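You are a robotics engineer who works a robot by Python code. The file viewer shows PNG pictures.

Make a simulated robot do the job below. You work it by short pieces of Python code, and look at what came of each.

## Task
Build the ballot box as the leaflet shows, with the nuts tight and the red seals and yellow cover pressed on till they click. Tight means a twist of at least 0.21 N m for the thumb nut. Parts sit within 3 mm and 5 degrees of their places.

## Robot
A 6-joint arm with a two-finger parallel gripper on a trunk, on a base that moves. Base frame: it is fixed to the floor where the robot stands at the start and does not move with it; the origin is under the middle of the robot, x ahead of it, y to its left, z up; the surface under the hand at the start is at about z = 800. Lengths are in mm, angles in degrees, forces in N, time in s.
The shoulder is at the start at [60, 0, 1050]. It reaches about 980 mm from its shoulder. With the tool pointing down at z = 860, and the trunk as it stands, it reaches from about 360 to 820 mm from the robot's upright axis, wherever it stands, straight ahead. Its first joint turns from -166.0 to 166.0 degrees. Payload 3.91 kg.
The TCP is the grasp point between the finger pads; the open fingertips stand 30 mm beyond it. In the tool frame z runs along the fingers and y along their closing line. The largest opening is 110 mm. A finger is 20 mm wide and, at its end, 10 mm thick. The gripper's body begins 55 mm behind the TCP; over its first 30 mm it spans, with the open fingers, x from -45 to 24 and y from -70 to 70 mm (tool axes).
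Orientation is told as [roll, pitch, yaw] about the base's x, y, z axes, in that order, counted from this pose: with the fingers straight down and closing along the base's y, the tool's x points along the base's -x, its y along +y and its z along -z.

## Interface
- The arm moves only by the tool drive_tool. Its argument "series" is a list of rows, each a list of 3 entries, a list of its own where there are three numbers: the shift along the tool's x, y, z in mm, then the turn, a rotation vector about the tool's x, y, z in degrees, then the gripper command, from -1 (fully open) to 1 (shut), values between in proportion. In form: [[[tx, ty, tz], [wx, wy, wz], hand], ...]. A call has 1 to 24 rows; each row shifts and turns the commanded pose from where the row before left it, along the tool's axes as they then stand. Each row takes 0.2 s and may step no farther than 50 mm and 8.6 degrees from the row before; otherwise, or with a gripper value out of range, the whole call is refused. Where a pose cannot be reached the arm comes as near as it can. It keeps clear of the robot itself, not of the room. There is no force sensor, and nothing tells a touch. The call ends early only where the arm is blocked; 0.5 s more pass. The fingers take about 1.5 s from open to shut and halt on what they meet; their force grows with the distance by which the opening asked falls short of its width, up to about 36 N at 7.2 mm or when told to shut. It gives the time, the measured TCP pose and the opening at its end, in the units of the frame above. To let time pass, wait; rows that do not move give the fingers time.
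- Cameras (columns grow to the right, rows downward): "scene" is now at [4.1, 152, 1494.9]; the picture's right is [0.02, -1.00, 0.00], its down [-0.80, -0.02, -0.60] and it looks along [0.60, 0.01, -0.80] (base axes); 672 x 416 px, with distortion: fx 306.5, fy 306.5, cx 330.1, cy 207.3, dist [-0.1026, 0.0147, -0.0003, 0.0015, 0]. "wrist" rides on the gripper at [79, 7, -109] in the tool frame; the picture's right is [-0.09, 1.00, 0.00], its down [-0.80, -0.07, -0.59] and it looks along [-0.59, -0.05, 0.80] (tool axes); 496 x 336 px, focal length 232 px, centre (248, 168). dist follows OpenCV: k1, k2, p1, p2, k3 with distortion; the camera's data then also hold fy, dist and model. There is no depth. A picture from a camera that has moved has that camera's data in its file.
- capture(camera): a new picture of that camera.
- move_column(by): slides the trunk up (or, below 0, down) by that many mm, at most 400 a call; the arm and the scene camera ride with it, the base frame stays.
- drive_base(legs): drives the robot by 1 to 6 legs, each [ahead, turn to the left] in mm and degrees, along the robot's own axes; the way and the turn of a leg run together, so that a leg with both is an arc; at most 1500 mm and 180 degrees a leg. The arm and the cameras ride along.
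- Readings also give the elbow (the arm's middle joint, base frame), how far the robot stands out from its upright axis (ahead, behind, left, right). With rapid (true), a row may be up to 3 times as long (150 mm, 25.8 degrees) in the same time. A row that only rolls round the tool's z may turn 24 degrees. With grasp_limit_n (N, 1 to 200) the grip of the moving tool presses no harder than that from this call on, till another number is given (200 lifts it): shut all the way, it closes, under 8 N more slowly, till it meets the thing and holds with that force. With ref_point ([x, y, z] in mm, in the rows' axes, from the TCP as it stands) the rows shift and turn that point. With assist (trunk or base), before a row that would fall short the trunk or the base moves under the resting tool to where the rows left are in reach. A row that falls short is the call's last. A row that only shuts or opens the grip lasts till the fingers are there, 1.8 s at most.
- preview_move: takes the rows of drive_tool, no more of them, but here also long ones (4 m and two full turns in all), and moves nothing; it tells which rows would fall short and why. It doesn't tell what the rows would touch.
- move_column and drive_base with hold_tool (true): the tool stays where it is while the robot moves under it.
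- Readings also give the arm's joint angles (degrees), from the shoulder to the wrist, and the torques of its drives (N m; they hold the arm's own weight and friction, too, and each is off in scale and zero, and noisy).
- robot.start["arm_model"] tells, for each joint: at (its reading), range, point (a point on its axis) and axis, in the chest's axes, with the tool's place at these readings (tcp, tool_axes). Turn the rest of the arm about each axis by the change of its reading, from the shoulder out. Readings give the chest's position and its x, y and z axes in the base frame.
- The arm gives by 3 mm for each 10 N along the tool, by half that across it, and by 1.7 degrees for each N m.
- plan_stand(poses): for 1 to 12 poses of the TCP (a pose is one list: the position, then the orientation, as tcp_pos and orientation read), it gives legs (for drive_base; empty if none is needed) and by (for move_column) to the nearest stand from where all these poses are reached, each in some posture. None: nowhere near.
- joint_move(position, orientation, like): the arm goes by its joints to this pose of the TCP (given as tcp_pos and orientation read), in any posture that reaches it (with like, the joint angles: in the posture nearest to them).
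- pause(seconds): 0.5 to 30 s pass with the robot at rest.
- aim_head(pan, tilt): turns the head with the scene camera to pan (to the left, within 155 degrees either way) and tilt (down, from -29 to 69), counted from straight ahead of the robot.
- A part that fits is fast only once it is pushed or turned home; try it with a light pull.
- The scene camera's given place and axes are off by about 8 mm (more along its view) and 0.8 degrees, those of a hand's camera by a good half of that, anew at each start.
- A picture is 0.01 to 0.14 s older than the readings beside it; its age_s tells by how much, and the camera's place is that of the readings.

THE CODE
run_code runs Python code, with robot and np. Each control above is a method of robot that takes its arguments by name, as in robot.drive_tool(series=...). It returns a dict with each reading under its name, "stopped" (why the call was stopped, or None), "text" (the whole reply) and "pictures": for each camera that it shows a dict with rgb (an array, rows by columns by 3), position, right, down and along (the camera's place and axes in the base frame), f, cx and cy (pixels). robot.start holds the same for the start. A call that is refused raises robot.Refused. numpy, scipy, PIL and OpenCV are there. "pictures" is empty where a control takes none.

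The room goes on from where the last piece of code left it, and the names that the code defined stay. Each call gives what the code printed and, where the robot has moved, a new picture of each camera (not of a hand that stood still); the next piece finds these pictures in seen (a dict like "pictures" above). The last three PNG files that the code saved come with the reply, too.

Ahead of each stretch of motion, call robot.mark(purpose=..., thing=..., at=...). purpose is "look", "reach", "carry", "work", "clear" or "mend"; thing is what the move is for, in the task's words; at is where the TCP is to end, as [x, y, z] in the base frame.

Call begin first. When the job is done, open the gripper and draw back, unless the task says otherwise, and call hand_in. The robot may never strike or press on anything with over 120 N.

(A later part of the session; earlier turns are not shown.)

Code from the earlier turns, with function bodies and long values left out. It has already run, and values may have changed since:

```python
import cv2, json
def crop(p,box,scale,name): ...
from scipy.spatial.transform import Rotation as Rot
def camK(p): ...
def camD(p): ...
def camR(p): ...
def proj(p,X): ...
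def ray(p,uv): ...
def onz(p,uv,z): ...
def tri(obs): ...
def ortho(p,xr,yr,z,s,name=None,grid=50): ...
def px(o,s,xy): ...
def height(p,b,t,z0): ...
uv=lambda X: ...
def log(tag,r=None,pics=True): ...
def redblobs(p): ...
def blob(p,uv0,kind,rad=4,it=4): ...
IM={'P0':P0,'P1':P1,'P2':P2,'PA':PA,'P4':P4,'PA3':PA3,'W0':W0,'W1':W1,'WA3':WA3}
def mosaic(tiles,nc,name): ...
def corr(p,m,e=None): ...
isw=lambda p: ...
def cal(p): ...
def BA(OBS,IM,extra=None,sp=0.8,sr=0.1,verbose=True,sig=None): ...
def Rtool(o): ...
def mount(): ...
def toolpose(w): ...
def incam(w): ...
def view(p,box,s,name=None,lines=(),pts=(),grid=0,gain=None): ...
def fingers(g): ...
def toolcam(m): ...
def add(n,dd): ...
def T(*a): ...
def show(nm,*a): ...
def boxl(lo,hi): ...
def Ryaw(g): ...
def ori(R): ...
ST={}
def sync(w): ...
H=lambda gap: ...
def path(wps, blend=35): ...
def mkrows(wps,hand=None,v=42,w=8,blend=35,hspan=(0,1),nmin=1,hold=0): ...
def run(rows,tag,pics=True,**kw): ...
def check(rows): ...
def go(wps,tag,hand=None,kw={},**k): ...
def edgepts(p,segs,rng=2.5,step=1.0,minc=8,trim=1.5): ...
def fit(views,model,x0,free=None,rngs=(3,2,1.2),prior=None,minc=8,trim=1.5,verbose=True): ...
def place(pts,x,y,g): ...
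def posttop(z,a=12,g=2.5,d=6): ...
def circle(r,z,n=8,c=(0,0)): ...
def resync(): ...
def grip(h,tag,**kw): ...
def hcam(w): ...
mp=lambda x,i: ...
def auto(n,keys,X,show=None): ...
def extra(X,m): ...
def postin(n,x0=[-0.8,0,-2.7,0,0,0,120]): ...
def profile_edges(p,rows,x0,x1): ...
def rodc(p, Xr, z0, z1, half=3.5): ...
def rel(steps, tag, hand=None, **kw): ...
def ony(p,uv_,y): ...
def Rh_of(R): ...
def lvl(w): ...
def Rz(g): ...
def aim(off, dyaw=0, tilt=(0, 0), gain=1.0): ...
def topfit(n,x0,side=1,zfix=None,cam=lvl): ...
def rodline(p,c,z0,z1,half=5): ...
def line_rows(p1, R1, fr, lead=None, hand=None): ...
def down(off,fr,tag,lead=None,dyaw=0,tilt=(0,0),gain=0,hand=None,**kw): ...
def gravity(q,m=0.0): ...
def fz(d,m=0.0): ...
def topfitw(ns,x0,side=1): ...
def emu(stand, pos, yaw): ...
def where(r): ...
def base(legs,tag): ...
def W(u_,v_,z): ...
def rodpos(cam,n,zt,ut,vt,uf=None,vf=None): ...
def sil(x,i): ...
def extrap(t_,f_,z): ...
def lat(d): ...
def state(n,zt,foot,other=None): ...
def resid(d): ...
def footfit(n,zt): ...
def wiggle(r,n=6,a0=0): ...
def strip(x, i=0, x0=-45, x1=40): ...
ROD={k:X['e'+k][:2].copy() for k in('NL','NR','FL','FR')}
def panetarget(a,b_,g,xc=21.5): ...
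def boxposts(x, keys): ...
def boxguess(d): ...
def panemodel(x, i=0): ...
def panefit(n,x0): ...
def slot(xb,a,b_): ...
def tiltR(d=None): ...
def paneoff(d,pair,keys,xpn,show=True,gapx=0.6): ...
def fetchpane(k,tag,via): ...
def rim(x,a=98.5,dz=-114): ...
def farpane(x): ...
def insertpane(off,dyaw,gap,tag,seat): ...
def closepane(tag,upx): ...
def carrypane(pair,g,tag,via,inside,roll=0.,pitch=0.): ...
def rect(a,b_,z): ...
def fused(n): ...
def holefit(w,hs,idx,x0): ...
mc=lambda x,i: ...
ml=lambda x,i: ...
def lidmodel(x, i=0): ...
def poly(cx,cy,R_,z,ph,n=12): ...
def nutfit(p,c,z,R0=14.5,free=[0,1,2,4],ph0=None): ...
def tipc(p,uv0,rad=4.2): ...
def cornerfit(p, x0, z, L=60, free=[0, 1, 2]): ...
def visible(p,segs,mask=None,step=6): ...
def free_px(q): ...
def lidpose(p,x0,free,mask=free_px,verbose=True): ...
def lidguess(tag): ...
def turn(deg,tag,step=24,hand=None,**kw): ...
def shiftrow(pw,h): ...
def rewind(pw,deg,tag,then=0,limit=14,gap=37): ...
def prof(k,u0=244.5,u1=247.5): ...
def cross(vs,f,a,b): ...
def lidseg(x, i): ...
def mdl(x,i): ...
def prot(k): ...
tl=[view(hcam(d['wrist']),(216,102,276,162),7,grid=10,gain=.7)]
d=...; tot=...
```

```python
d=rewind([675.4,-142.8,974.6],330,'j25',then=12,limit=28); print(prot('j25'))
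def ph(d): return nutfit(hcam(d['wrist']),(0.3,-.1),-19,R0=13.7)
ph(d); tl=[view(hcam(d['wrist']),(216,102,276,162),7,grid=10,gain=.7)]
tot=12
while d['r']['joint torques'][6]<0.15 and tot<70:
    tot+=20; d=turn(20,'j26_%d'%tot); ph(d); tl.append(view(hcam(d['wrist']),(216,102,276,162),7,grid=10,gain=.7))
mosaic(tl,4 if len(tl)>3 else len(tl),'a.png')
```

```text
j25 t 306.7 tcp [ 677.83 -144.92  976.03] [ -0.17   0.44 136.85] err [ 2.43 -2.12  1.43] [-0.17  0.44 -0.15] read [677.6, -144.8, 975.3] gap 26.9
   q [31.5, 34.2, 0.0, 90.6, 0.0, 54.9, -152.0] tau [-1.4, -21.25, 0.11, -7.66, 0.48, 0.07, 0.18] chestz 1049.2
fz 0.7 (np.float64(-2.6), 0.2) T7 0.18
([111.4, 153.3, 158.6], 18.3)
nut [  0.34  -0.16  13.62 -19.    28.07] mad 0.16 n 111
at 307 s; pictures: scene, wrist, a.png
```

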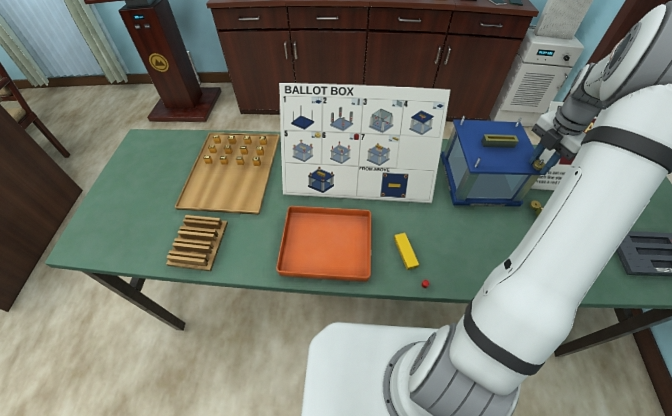

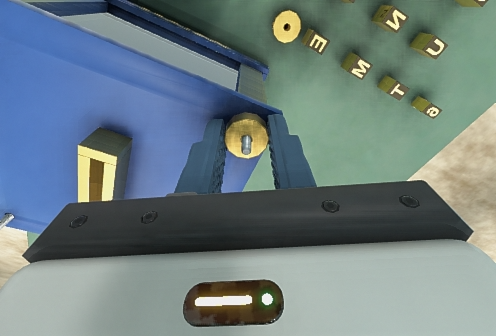

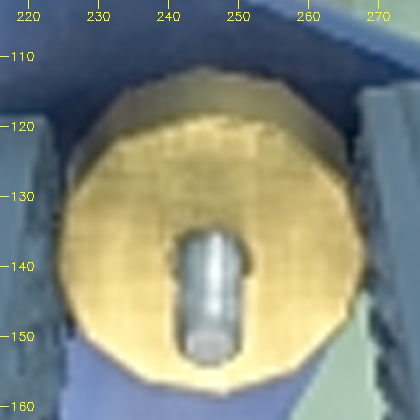

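```python
def T7(n=8): 
    v=[robot.capture(camera='wrist')['joint torques'][6] for i in range(n)]; return round(float(np.mean(v))+0.026,3),round(float(np.std(v)),3)
print('now',T7())
def wph(d):
    x=nutfit(hcam(d['wrist']),(0.3,-.1),-19,R0=13.7); return round((x[4]+ori(toolpose(d['wrist'])[1])[2])%30,1)
for k in('j23','j24_168','j24_240','j24_330','j25'): print(k,wph({'wrist':IM[k+'w']}))
d=run([[[0,0,0],[0,0,0],1],[[0,0,0],[0,0,4],1],[[0,0,0],[0,0,4],1]],'j26',grasp_limit_n=200); print(T7(),wph(d))
tl=[view(hcam(d['wrist']),(216,102,276,162),7,grid=10,gain=.7)]
mosaic(tl,1,'a.png')
```

```text
Traceback (most recent call last):
  File "code138", line 3, in <module>
    print('now',T7())
                ~~^^
  File "code138", line 2, in T7
    v=[robot.capture(camera='wrist')['joint torques'][6] for i in range(n)]; return round(float(np.mean(v))+0.026,3),round(float(np.std(v)),3)
       ~~~~~~~~~~~~~~~~~~~~~~~~~~~~~^^^^^^^^^^^^^^^^^
KeyError: 'joint torques'
at 307 s; pictures: none, as the robot has not moved
```

```python
def wph(d):
    import io,contextlib
    with contextlib.redirect_stdout(io.StringIO()): x=nutfit(hcam(d['wrist']),(0.3,-.1),-19,R0=13.7)
    return 'in hand',round(x[4],1),'world',round((x[4]+ori(toolpose(d['wrist'])[1])[2])%30,1)
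for k in('j23','j24_168','j24_240','j24_330','j25'): print(k,wph({'wrist':IM[k+'w']}))
d=run([[[0,0,0],[0,0,0],1],[[0,0,0],[0,0,4],1],[[0,0,0],[0,0,4],1]],'j26',grasp_limit_n=200); print(wph(d))
view(hcam(d['wrist']),(206,92,286,172),9,'a.png',grid=10,gain=.7)
```

```text
j23 ('in hand', np.float64(9.2), 'world', np.float64(2.0))
j24_168 ('in hand', np.float64(8.8), 'world', np.float64(19.6))
j24_240 ('in hand', np.float64(11.8), 'world', np.float64(10.5))
j24_330 ('in hand', np.float64(17.1), 'world', np.float64(15.9))
j25 ('in hand', np.float64(28.1), 'world', np.float64(14.9))
j26 t 307.6 tcp [ 676.39 -143.2   975.07] [ -0.1    0.48 128.92] err [ 0.98 -0.4   0.47] [-0.1   0.48 -0.08] read [676.7, -143.8, 974.9] gap 26.8
   q [31.4, 34.1, 0.0, 90.7, -0.2, 54.9, -143.9] tau [-0.86, -21.16, 0.23, -6.33, 0.22, -0.03, 0.08] chestz 1049.2
('in hand', np.float64(7.3), 'world', np.float64(16.3))
at 308 s; pictures: scene, wrist, a.png
```

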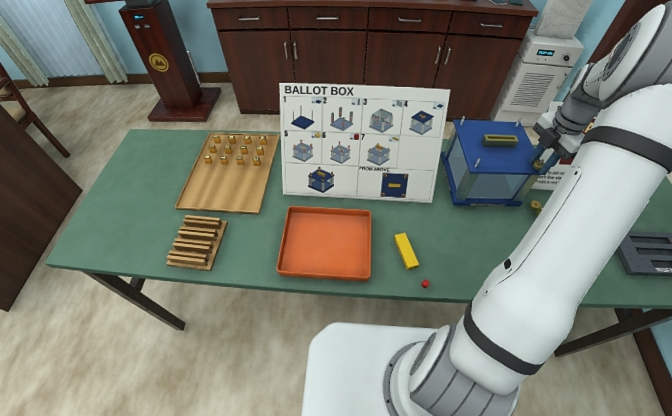

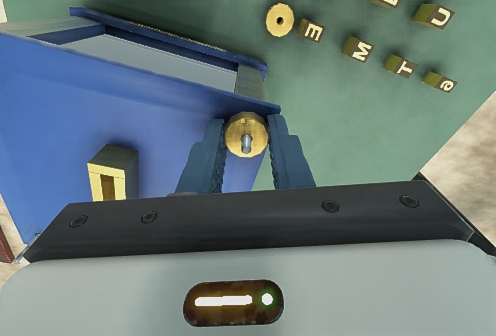

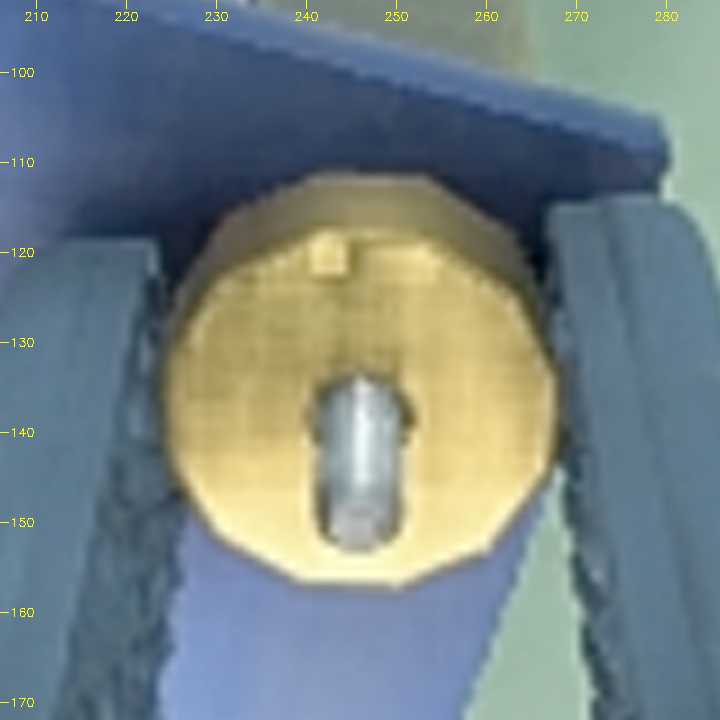

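```python
d=turn(13,'j27'); print(wph(d))
for i in range(5):
    if d['r']['joint torques'][6]>0.33: break
    d=turn(3,'j28_%d'%i); print(wph(d))
```

```text
j27 t 308.1 tcp [ 676.77 -144.34  975.63] [ -0.17   0.15 115.79] err [ 1.37 -1.54  1.03] [-0.17  0.15 -0.21] read [677.0, -143.9, 974.8] gap 25.1
   q [31.5, 34.2, 0.0, 90.5, 0.1, 55.2, -131.0] tau [0.34, -20.94, 0.14, -7.09, 0.2, -0.06, 0.07] chestz 1049.2
fz 1.3 (np.float64(0.6), -0.2) T7 0.07
('in hand', np.float64(20.8), 'world', np.float64(16.6))
j28_0 t 308.7 tcp [ 677.35 -143.53  975.2 ] [ -0.12   0.17 113.23] err [ 1.95 -0.73  0.6 ] [-0.12  0.17  0.23] read [677.1, -143.9, 974.8] gap 25.0
   q [31.5, 34.3, 0.0, 90.4, 0.1, 55.3, -128.4] tau [0.45, -20.79, -0.17, -7.13, 0.18, -0.06, 0.33] chestz 1049.2
fz 1.6 (np.float64(0.8), -0.2) T7 0.33
('in hand', np.float64(23.4), 'world', np.float64(16.7))
j28_1 t 309.2 tcp [ 675.65 -142.91  975.11] [ -0.16   0.16 110.49] err [ 0.25 -0.11  0.51] [-0.16  0.16  0.49] read [677.1, -144.0, 974.8] gap 25.0
   q [31.5, 34.3, 0.0, 90.4, 0.0, 55.3, -125.6] tau [0.31, -20.62, 0.05, -7.07, 0.25, -0.03, 0.37] chestz 1049.2
fz 1.9 (np.float64(0.6), -0.1) T7 0.37
('in hand', np.float64(23.6), 'world', np.float64(14.1))
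at 309 s; pictures: scene, wrist
```

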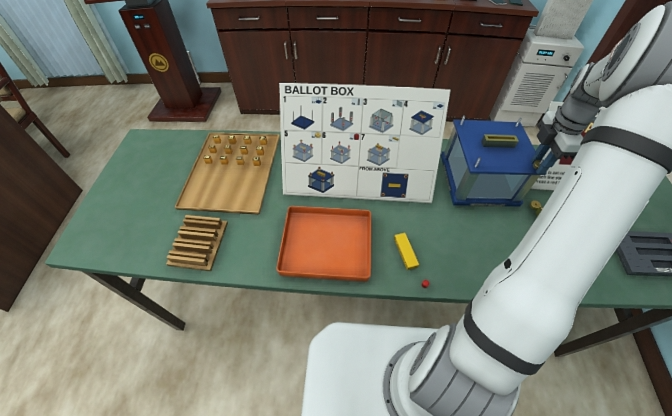

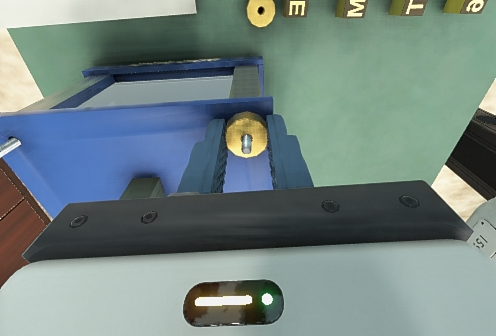

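```python
def shift(a,b,box):
    x0,y0,x1,y1=box; A=cv2.cvtColor(a['rgb'],cv2.COLOR_RGB2GRAY).astype(np.float32)[y0:y1,x0:x1]; B=cv2.cvtColor(b['rgb'],cv2.COLOR_RGB2GRAY).astype(np.float32)[y0:y1,x0:x1]
    Mx=np.eye(2,3,dtype=np.float32); cv2.findTransformECC(A,B,Mx,cv2.MOTION_TRANSLATION,(3,100,1e-6),None,1); return Mx[:,2].round(2)
for k in('j26s','j28_1s'):
    print(k,'box L',shift(IM['j3s'],IM[k],(440,112,490,210)),'leaflet',shift(IM['j3s'],IM[k],(300,90,420,190)))
ks=['j16','j17_96','j17_144','j17_192','j17_240','j17_288','j17_330','j25','j28_1']
tl=[]
for k in ks:
    p,R=toolpose(IM[k+'w']); s=cal(IM[k+'s'])
    bx=np.array([[x,y,-55] for x,y in((-45,-70),(24,-70),(24,70),(-45,70),(-45,-70))],float)@R.T+p
    im=view(s,(510,75,620,180),4.4,lines=[bx],gain=.6); cv2.putText(im,str(round(ori(R)[2])),(5,20),0,.6,(255,0,0),2); tl.append(im)
mosaic(tl,3,'a.png')
```

```text
j26s box L [-0.05 -0.01] leaflet [-0.   -0.01]
j28_1s box L [-0.   -0.02] leaflet [ 0.02 -0.02]
at 309 s; pictures: a.png
```

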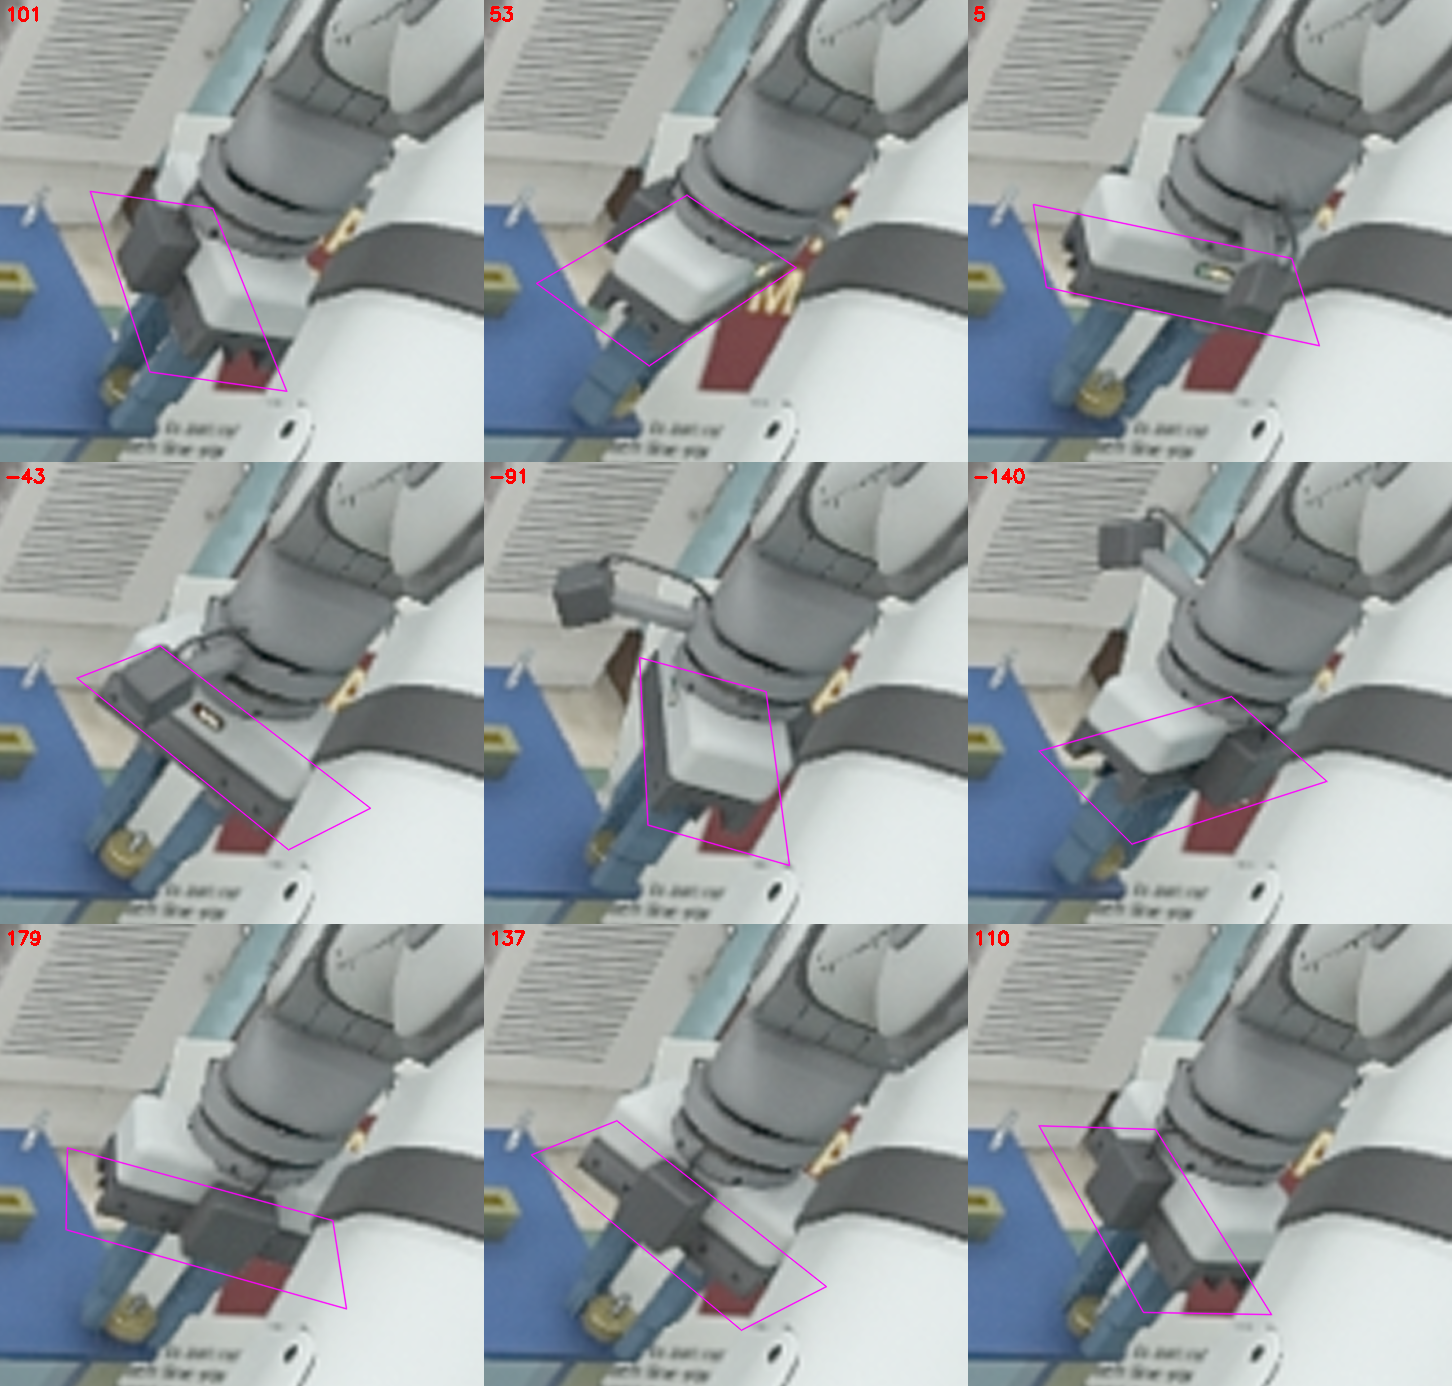

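```python
tl=[]
for k in('j0','j17_144','j17_330','j15a'):
    im=ortho(fused(k),(560,735),(-385,-175),826,3.4,grid=25); tl.append(im)
mosaic(tl,2,'a.png')
```

```text
at 309 s; pictures: a.png
```

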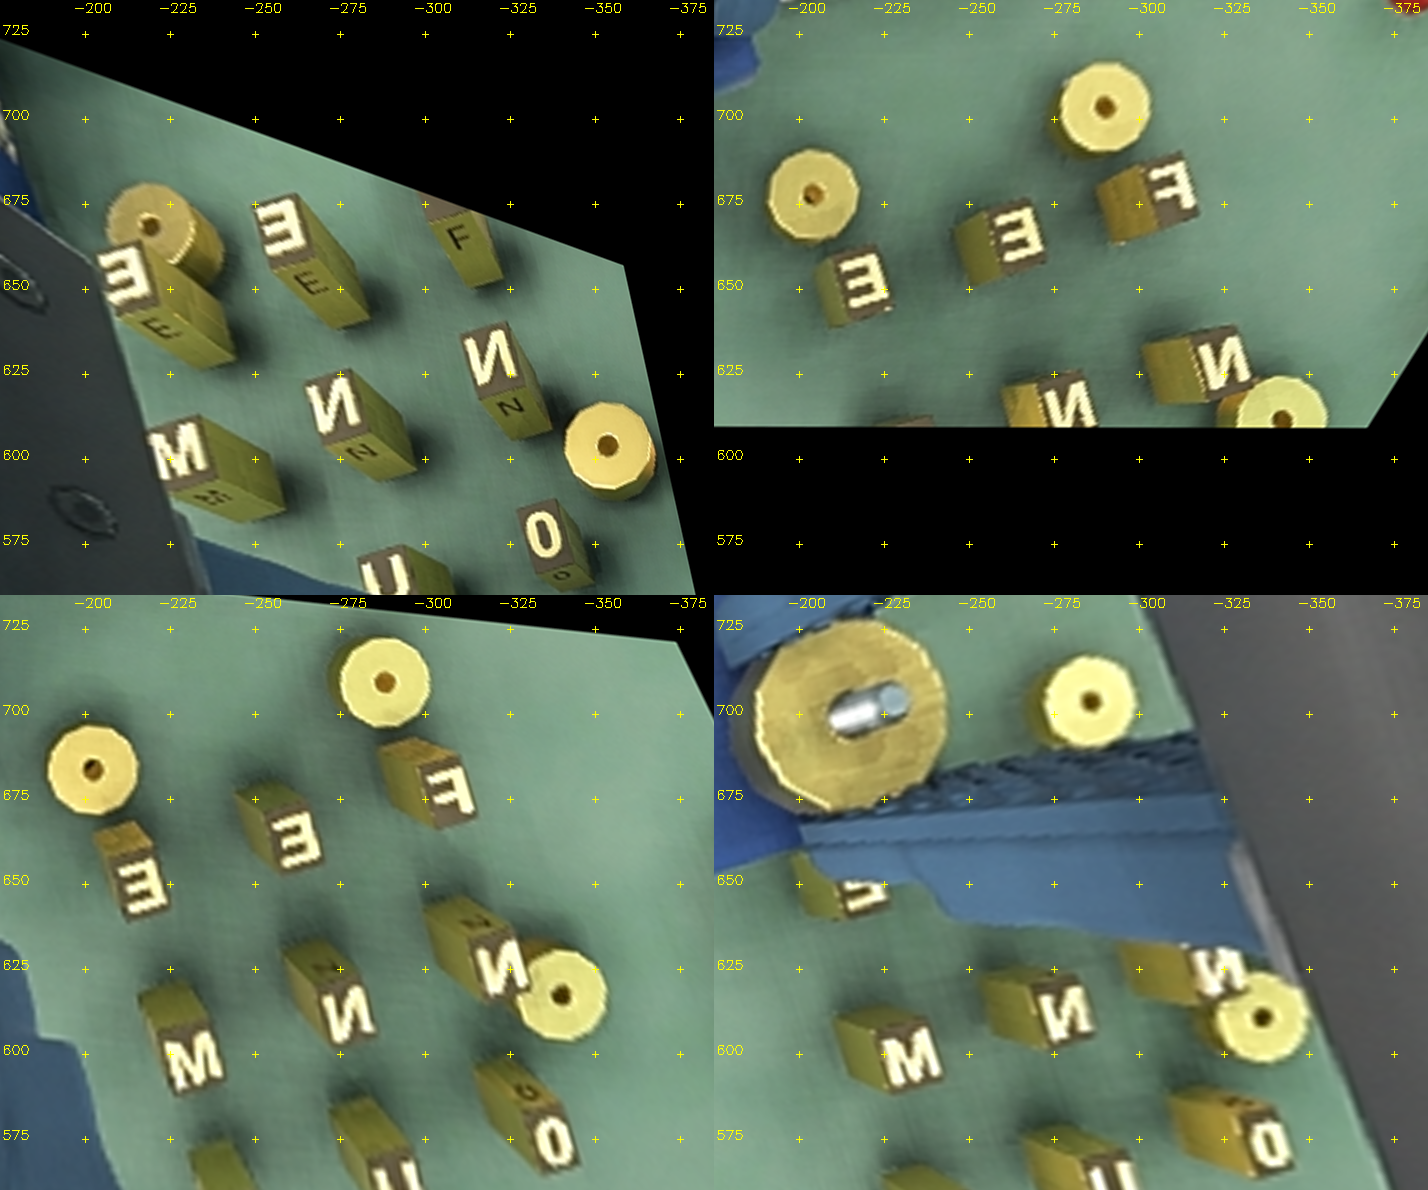

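```python
def chain(parts):
    # parts: list of callables making rows from the running ST; restores ST afterwards
    sv=(ST['p'].copy(),ST['R'].copy(),ST['h']); rows=[]
    for f_ in parts:
        rr=f_() if callable(f_) else f_
        for t,w_,h in rr:
            ST['p']=ST['p']+ST['R']@np.array(t,float); ST['R']=ST['R']@Rot.from_rotvec(np.radians(w_)).as_matrix(); ST['h']=h
        rows+=rr
    ST['p'],ST['R'],ST['h']=sv; return rows
def zrows(dzs,h=None):
    return lambda:[[(ST['R'].T@np.array([0,0,dz],float)).round(3).tolist(),[0,0,0],ST['h'] if h is None else h] for dz in dzs]
def wrows(wps,**k):
    return lambda:mkrows([(np.array(w[0],float),Ryaw(w[1]) if np.isscalar(w[1]) else w[1])+tuple(w[2:]) for w in wps],**k)
robot.mark(purpose='clear',thing='thumb nut',at=[676,-143,1020])
robot.drive_tool(series=[[[0,0,0],[0,0,0],H(36)]]); ST['h']=H(36)
robot.mark(purpose='reach',thing='thumb nut',at=[612,-350,831])
p=ST['p'].copy()
rows=chain([wrows([((p[0],p[1],1030),109),((625,-300,1005),107),((610.5,-349.3,915),106),((610.5,-349.3,878),106)],v=42,blend=28),zrows([-7,-3])])
print(len(rows),check(rows)); d=run(rows,'k0')
lw=lvl(d['wrist']); zt=(d['r']['tcp_pos'][2]+ST['m'][2])/2; xn=nutfit(lw,(0,0),810.8-zt,R0=13.8)
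def fing(g,z,c=(0,0),t=11): return [[[c[0]+x,c[1]+s*y,z] for x,y in((-10,g/2),(10,g/2),(10,g/2+t),(-10,g/2+t),(-10,g/2))] for s in(1,-1)]
view(lw,(166,40,326,200),6,'a.png',lines=poly(*xn)+fing(36,828-zt,xn[:2]))
```

```text
12 True
k0 t 312.5 tcp [ 612.84 -349.39  866.87] [ -0.28   0.06 105.73] err [ 2.34 -0.09 -1.13] [-0.28  0.06 -0.27] read [612.8, -350.1, 867.4] gap 36.3
   q [52.2, 46.7, 0.0, 86.4, 0.2, 46.9, -141.7] tau [0.05, -23.52, -0.31, -5.94, -0.04, -0.08, -0.07] chestz 1049.2
nut [ -0.66   1.48  13.74 -56.33  23.92] mad 0.07 n 96
at 312 s; pictures: scene, wrist, a.png
```

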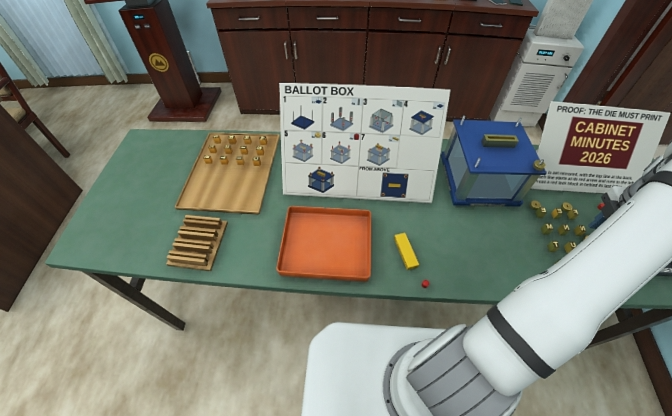

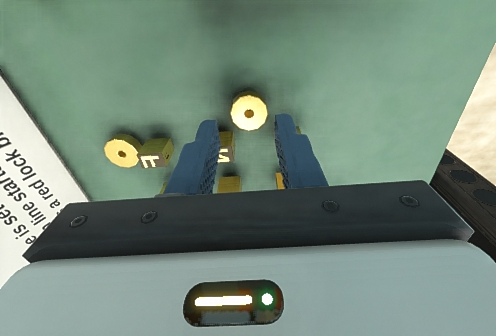

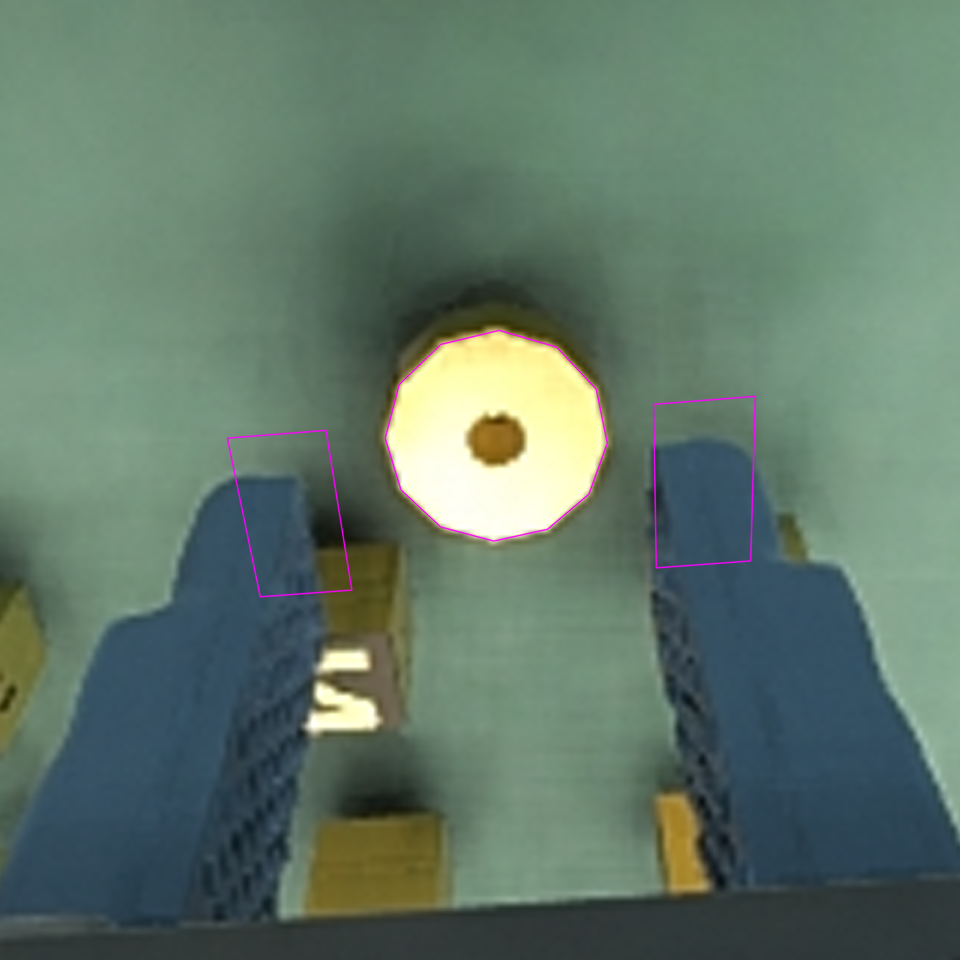

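```python
d=down([xn[0],xn[1],831.7-zt],[1.5,2.5,2,1.3,.7,.3],'k1',lead=.45,dyaw=1.0)
lw=lvl(d['wrist']); zt=(d['r']['tcp_pos'][2]+ST['m'][2])/2; xn=nutfit(lw,(0,0),810.8-zt,R0=13.8); print(fz(d))
view(lw,(186,80,306,190),8,'a.png',lines=poly(*xn))
```

```text
k1 t 313.8 tcp [ 610.87 -351.21  832.59] [ -0.2    0.04 106.56] err [ 1.61 -0.87  0.02] [-0.2   0.04 -0.44] read [611.6, -352.4, 831.9] gap 36.3
   q [52.4, 49.9, 0.0, 86.5, 0.2, 43.6, -142.7] tau [0.29, -24.75, -0.19, -5.51, 0.0, -0.05, -0.13] chestz 1049.2
nut [ -0.15   0.63  13.72 -21.44  23.21] mad 0.09 n 112
-0.039838529236920835
at 314 s; pictures: scene, wrist, a.png
```

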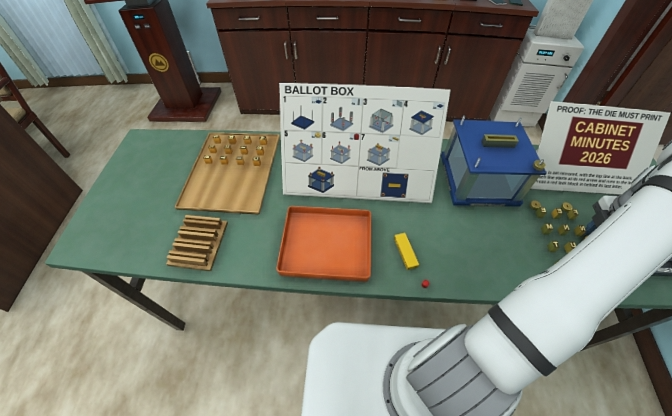

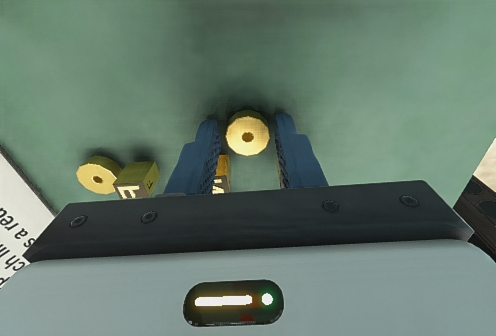

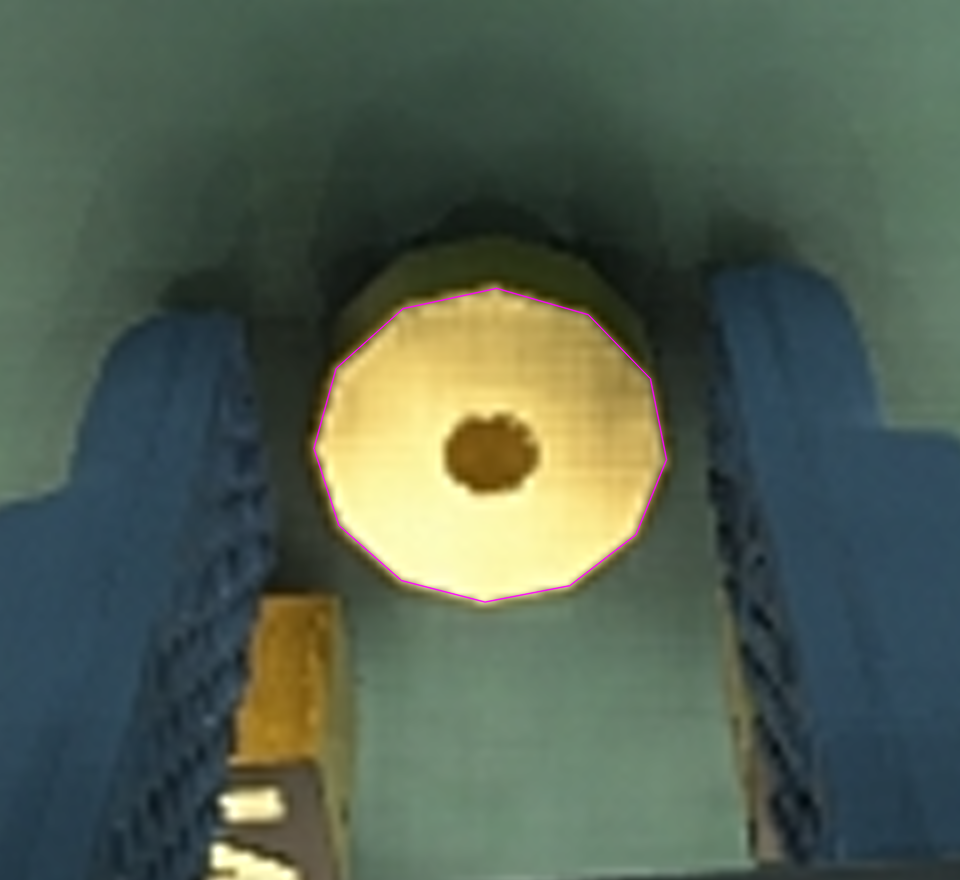

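```python
d=run([[[0.8,0.7,0],[0,0,0],ST['h']],[[0,0,0],[0,0,0],1]],'k2'); ZP=(d['r']['tcp_pos'][2]+ST['m'][2]+2*zt)/4; print('pick z',ZP)
hp=hcam(d['wrist']); xh=nutfit(hp,(0,0),810.8-ZP,R0=13.8)
def carrynut(rod,g,via,tag,zh=1013.,off=(-2,1)):
    robot.mark(purpose='carry',thing='thumb nut',at=[float(rod[0]),float(rod[1]),979])
    p=ST['p'].copy(); t=np.array([rod[0]+off[0],rod[1]+off[1],zh]); g0=ori(ST['R'])[2]
    rows=chain([zrows([4,12]),wrows([((p[0],p[1],900),g0)]+via+[(t+[0,0,45],g),(t+[0,0,20],g)],v=42,blend=40),zrows([-9,-6,-3.5,-1.5])])
    print(len(rows)); 
    if check(rows): return run(rows,tag)
if d['r']['finger_gap']>24: d=carrynut(ROD['FR'],156,[((690,-235,1050),135)],'k3')
lw=lvl(d['wrist']); xh=nutfit(lw,(0,0),810.8-ZP,R0=13.8)
view(lw,(216,86,276,162),13,'a.png',grid=5,gain=.8)
```

```text
k2 t 314.5 tcp [ 610.86 -351.22  832.28] [ -0.2    0.04 106.56] err [ 2.04  0.09 -0.28] [-0.2   0.04 -0.44] read [611.6, -352.5, 831.6] gap 26.5
   q [52.4, 49.9, 0.0, 86.5, 0.2, 43.6, -142.7] tau [0.31, -24.55, 0.32, -6.18, -0.05, 0.07, -0.01] chestz 1049.2
pick z 832.0914556392854
nut [  0.75  -0.03  13.78 -21.29  23.54] mad 0.13 n 109
19
k3 t 318.6 tcp [ 826.85  -90.79 1015.26] [ -0.38   0.37 155.79] err [ 1.03 -1.37  2.26] [-0.38  0.37 -0.21] read [829.4, -90.7, 1014.3] gap 26.5
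   q [24.4, 54.6, 0.0, 46.2, 0.3, 78.9, -163.9] tau [-0.02, -28.09, -0.16, -7.7, -0.07, -0.08, 0.01] chestz 1049.2
nut [  0.77  -0.32  13.53 -21.29  23.53] mad 0.15 n 108
at 319 s; pictures: scene, wrist, a.png
```

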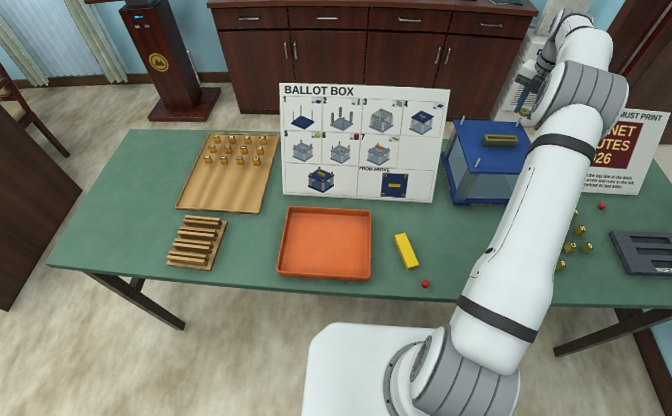

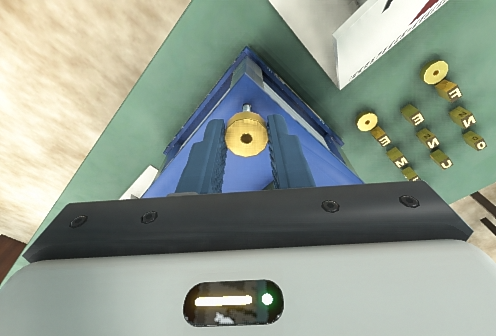

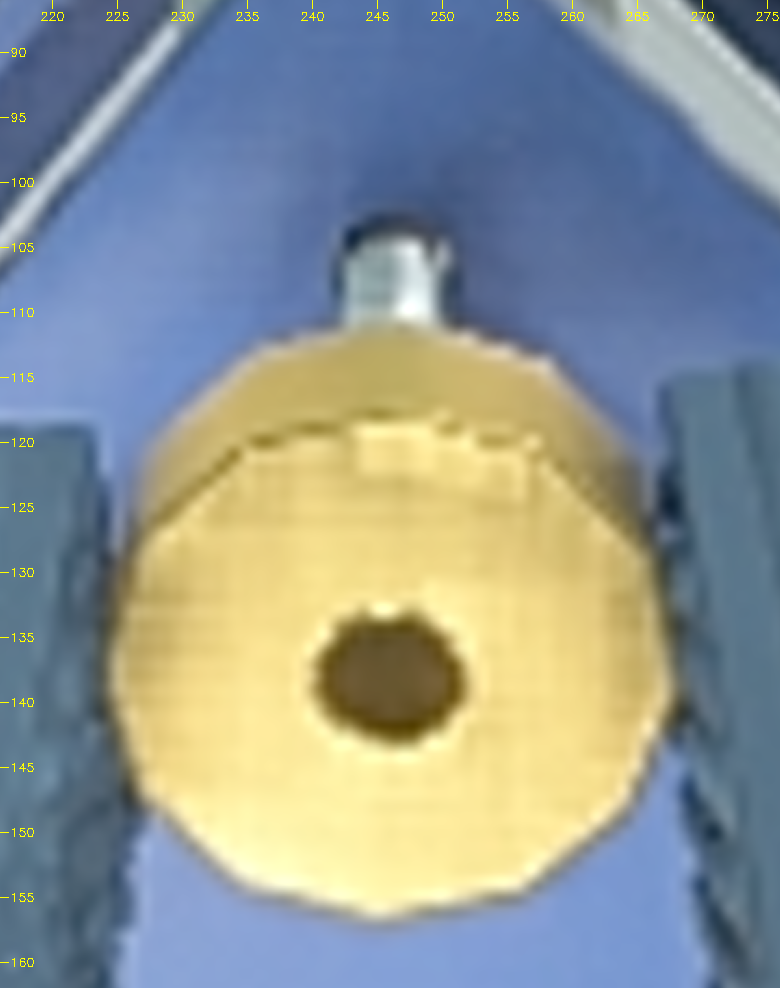

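```python
def nutoff(d,foot,ZP,hole=None):
    lw=lvl(d['wrist']); zt=(d['r']['tcp_pos'][2]+toolpose(d['wrist'])[0][2])/2
    zl=-(zt-944.5); r_=onz(lw,foot,zl)[0]+[3,0,0]
    hc=blob(lw,(246,137.5),'dark',rad=8) if hole is None else hole
    h_=onz(lw,hc,810.8-ZP)[0]; o=ori(toolpose(d['wrist'])[1])
    h_=h_+np.array([-np.radians(o[1])*8,np.radians(o[0])*8,0])
    print('rod',r_.round(2),'hole',np.round(hc,2),h_.round(2),'off',(r_-h_)[:2].round(2),'z',round(zt,1)); return (r_-h_)[:2],zt
off,zt=nutoff(d,(246.2,104.0),ZP)
dz=ZP+172.6-3.5-zt
d=down([off[0]+.4,off[1],dz],[2,3,3,2.5,2,1],'k4',lead=.3); print('fz',fz(d),lat(d))
```

```text
rod [ -0.05  -0.42 -70.28] hole [245.97 138.18] [  0.57  -0.37 -21.29] off [-0.62 -0.05] z 1014.8
k4 t 320.1 tcp [ 828.91  -90.31 1000.77] [ -0.39   0.21 155.75] err [ 2.87 -0.85  1.36] [-0.39  0.21 -0.25] read [828.9, -90.2, 1000.9] gap 26.5
   q [24.4, 55.1, 0.0, 47.2, 0.3, 77.4, -163.9] tau [-0.25, -27.38, 0.3, -8.71, -0.02, -0.22, -0.07] chestz 1049.2
fz 2.493047210563133 (np.float64(-0.4), -0.7)
at 320 s; pictures: scene, wrist
```

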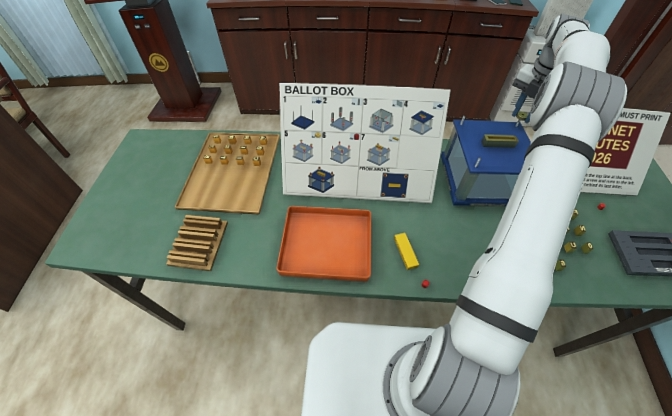

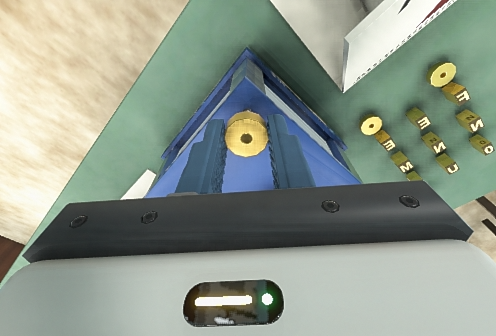

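```python
d=rel([(0,0,-4),(0,0,-6),(0,0,-6),(0,0,-4),(0,0,-2),(0,0,-1)],'k5'); print('fz',fz(d),lat(d),prot('k5'))
zs_=(d['r']['tcp_pos'][2]+ST['m'][2])/2; print('stop at',zs_,'expected',ZP+172.6-23.8)
tl=[view(d['wrist'],(216,102,276,162),7,grid=10,gain=.7)]
if abs(zs_-(ZP+148.8))<2.5 and fz(d)>4:
    robot.mark(purpose='work',thing='thumb nut',at=[829,-90,977])
    d=turn(330,'k6'); print(prot('k6'),wph(d)); tl.append(view(d['wrist'],(216,102,276,162),7,grid=10,gain=.7))
mosaic(tl,len(tl),'a.png')
```

```text
k5 t 321.4 tcp [826.21 -88.99 979.55] [ -0.29   0.37 155.74] err [0.17 0.47 3.14] [-0.29  0.37 -0.26] read [828.0, -91.5, 979.0] gap 26.4
   q [24.3, 55.7, 0.0, 49.3, 0.2, 74.6, -163.8] tau [0.27, -24.27, 0.25, -6.29, -0.06, 0.02, 0.0] chestz 1049.3
fz 7.028158216770035 (np.float64(0.4), 0.1) ([110.3, 148.6, 157.5], 14.7)
stop at 979.2735712258127 expected 980.8914556392855
k6 t 324.7 tcp [827.77 -90.8  978.3 ] [  -0.03    0.08 -174.34] err [ 1.73 -1.34  1.9 ] [-0.03  0.08 -0.34] read [828.2, -90.8, 978.4] gap 26.6
   q [24.3, 56.1, 0.0, 48.8, 0.0, 75.1, 166.5] tau [-0.36, -26.21, 0.15, -7.73, 0.14, -0.81, -0.01] chestz 1049.2
fz 4.3 (np.float64(-0.5), -2.7) T7 -0.01
([110.4, 150.3, 157.3], 16.45) ('in hand', np.float64(21.6), 'world', np.float64(27.3))
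at 325 s; pictures: scene, wrist, a.png
```

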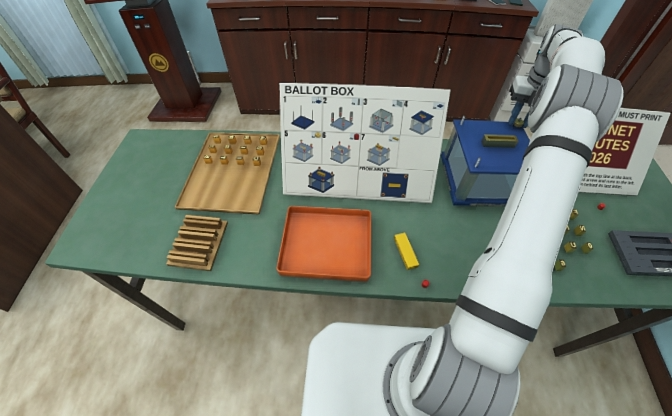

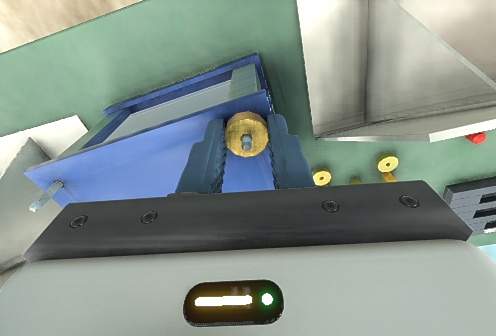

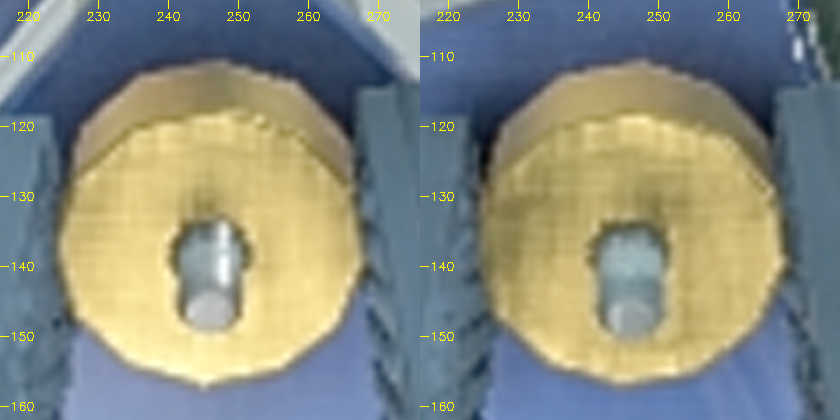

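```python
def stroke(pw,back,fwd,tag,limit=25,gap=36):
    n=int(np.ceil(back/24-1e-9)); m=int(np.ceil(fwd/24-1e-9)); ho=H(gap)
    rows=[[[0,0,0],[0,0,0],ho]]
    dv=np.array(pw,float)-ST['p'] if pw is not None else np.zeros(3)
    if np.linalg.norm(dv)>.15: rows=[[(ST['R'].T@dv).round(3).tolist(),[0,0,0],ST['h']]]+rows
    rows+=[[[0,0,0],[0,0,-back/n],ho]]*n+[[[0,0,0],[0,0,0],ho],[[0,0,0],[0,0,0],1]]
    for t,w_,h in rows:
        ST['p']=ST['p']+ST['R']@np.array(t,float); ST['R']=ST['R']@Rot.from_rotvec(np.radians(w_)).as_matrix(); ST['h']=h
    r=robot.drive_tool(series=rows,grasp_limit_n=limit); print('  regrip gap',r['finger_gap'],'J7',r['joint angles'][6],r['stopped'])
    if r['stopped']: return None
    if not fwd: return run([[[0,0,0],[0,0,0],1]],tag) if False else r
    d=turn(fwd,tag); print(prot(tag),wph(d)); return d
PW=[826.2,-89.6,975.8]
d=stroke(PW,330,330,'k7')
for tag in('k8','k9'):
    if d is None or d['r']['joint torques'][6]>.14: break
    b=315 if d['r']['finger_gap']<25.9 else 330
    d=stroke(None,b,b,tag)
mosaic([view(IM[k+'w'],(216,102,276,162),7,grid=10,gain=.7) for k in('k7','k8','k9') if k+'w' in IM],3,'a.png')
```

```text
regrip gap 25.2 J7 -163.6 None
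k7 t 332.7 tcp [828.72 -89.74 977.17] [  -0.08    0.33 -174.58] err [ 2.52 -0.14  1.37] [-0.08  0.33 -0.58] read [829.9, -90.5, 976.9] gap 25.2
   q [24.3, 55.9, 0.0, 49.4, 0.1, 74.4, 166.5] tau [0.98, -28.01, -0.08, -7.67, -0.29, 0.41, -0.05] chestz 1050.6
fz 1.6 (np.float64(1.4), 1.4) T7 -0.05
([112.2, 152.9, 159.3], 17.15) ('in hand', np.float64(23.7), 'world', np.float64(29.1))
  regrip gap 25.3 J7 -148.6 None
k8 t 340.9 tcp [828.62 -90.89 976.98] [   0.03    0.31 -174.34] err [ 2.42 -1.29  1.18] [ 0.03  0.31 -0.34] read [828.1, -92.1, 977.1] gap 25.3
   q [24.3, 55.9, 0.0, 49.4, -0.1, 74.4, 166.5] tau [1.4, -28.05, 0.33, -7.24, -0.3, 0.38, 0.01] chestz 1050.6
fz 1.6 (np.float64(2.0), 1.3) T7 0.01
([112.2, 153.0, 158.3], 17.75) ('in hand', np.float64(7.3), 'world', np.float64(12.9))
  regrip gap 25.3 J7 -148.8 None
k9 t 348.8 tcp [828.26 -90.25 976.91] [   0.09    0.44 -174.13] err [ 2.06 -0.65  1.11] [ 0.09  0.44 -0.13] read [827.8, -90.5, 975.0] gap 25.2
   q [24.3, 55.7, 0.0, 49.8, 0.0, 74.1, 166.2] tau [1.17, -28.02, 0.19, -7.74, -0.17, 0.29, 0.0] chestz 1050.6
fz 1.6 (np.float64(1.7), 1.0) T7 0.0
([110.9, 152.3, 157.6], 18.05) ('in hand', np.float64(23.1), 'world', np.float64(29.0))
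at 349 s; pictures: scene, wrist, a.png
```

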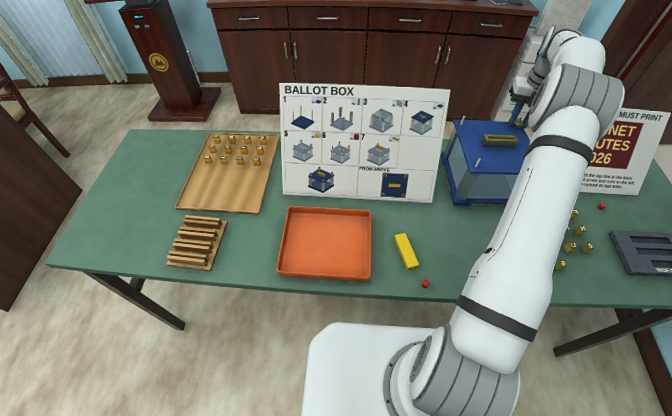

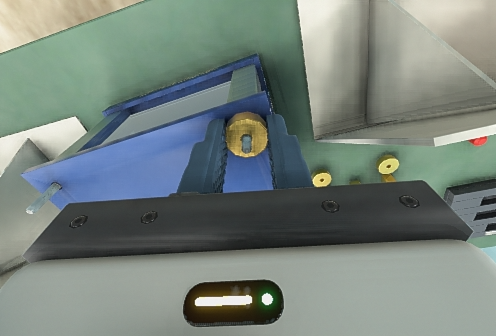

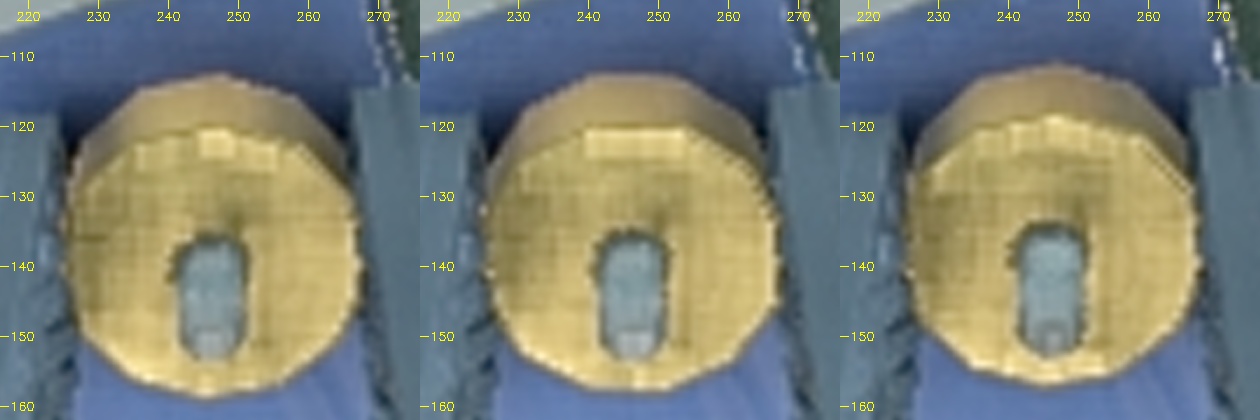

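```python
def tighten(d,tag,room,step=20,goal=.3):
    tot=0
    while tot<room:
        t7=d['r']['joint torques'][6]; tw=ori(ST['mR'])[2]-ori(ST['R'])[2]; tw=(tw+180)%360-180
        print('   tot',tot,'T7',t7,'twist',round(tw,2),'gap',d['r']['finger_gap'],wph(d))
        if t7>=goal or d['r']['finger_gap']>25.9: break
        a=min(step if t7<.1 else 5,room-tot); tot+=a
        d=run([[[0,0,0],[0,0,a],1]],'%s_%d'%(tag,tot))
    return d,tot
d=stroke(None,315,130,'k10',limit=30)
d,tot=tighten(d,'k11',183)
```

```text
regrip gap 25.2 J7 -148.5 None
k10 t 355.4 tcp [827.64 -90.93 976.1 ] [-0.22  0.18 10.67] err [ 1.44 -1.33  0.3 ] [-0.22  0.18 -0.33] read [827.2, -91.8, 976.3] gap 25.2
   q [24.3, 56.0, 0.0, 49.3, -0.1, 74.8, -18.6] tau [0.33, -30.36, 0.0, -10.59, 0.24, -0.72, 0.06] chestz 1050.6
fz -1.7 (np.float64(0.5), -2.4) T7 0.06
([112.5, 153.3, 157.3], 18.4) ('in hand', np.float64(7.0), 'world', np.float64(17.6))
   tot 0 T7 0.06 twist -0.33 gap 25.2 ('in hand', np.float64(7.0), 'world', np.float64(17.6))
k11_20 t 356.0 tcp [827.5  -90.47 976.77] [-0.1   0.19 -9.16] err [ 1.3  -0.87  0.97] [-0.1   0.19 -0.16] read [827.2, -91.6, 976.3] gap 25.2
   q [24.3, 56.1, 0.0, 49.2, 0.0, 74.8, 1.3] tau [1.23, -30.66, -0.04, -10.79, -0.31, -0.9, 0.03] chestz 1050.6
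   tot 20 T7 0.03 twist -0.16 gap 25.2 ('in hand', np.float64(7.7), 'world', np.float64(28.5))
k11_40 t 356.7 tcp [827.24 -89.71 975.78] [ -0.02   0.17 -29.2 ] err [ 1.04 -0.11 -0.02] [-0.02  0.17 -0.2 ] read [827.4, -91.4, 976.3] gap 25.2
   q [24.3, 56.0, 0.0, 49.2, 0.2, 74.7, 21.1] tau [0.81, -31.05, -0.18, -10.1, -0.09, -1.15, 0.2] chestz 1050.6
   tot 40 T7 0.2 twist -0.2 gap 25.2 ('in hand', np.float64(7.3), 'world', np.float64(8.1))
k11_45 t 357.2 tcp [827.54 -90.13 976.02] [  0.11   0.28 -33.99] err [ 1.34 -0.53  0.22] [0.11 0.28 0.01] read [827.4, -91.5, 976.3] gap 25.2
   q [24.4, 56.0, 0.0, 49.3, 0.3, 74.7, 25.8] tau [1.82, -29.74, 0.01, -10.23, -0.29, -0.29, 0.26] chestz 1050.6
   tot 45 T7 0.26 twist 0.01 gap 25.2 ('in hand', np.float64(7.0), 'world', np.float64(3.0))
k11_50 t 357.7 tcp [828.   -91.28 976.46] [ -0.01   0.33 -38.85] err [ 1.8  -1.68  0.66] [-0.01  0.33  0.15] read [827.5, -91.5, 976.3] gap 25.2
   q [24.3, 56.1, 0.0, 49.1, 0.2, 74.9, 30.8] tau [1.76, -30.89, 0.06, -10.45, -0.3, -0.72, 0.25] chestz 1050.6
   tot 50 T7 0.25 twist 0.15 gap 25.2 ('in hand', np.float64(8.4), 'world', np.float64(29.6))
k11_55 t 358.4 tcp [828.16 -89.42 976.91] [  0.07   0.36 -43.77] err [1.96 0.18 1.11] [0.07 0.36 0.23] read [827.7, -91.5, 976.3] gap 25.1
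   q [24.3, 56.2, 0.0, 48.9, 0.2, 75.0, 35.7] tau [1.47, -30.71, -0.19, -11.21, -0.06, -0.97, 0.41] chestz 1050.6
   tot 55 T7 0.41 twist 0.23 gap 25.1 ('in hand', np.float64(8.0), 'world', np.float64(24.2))
at 358 s; pictures: scene, wrist
```

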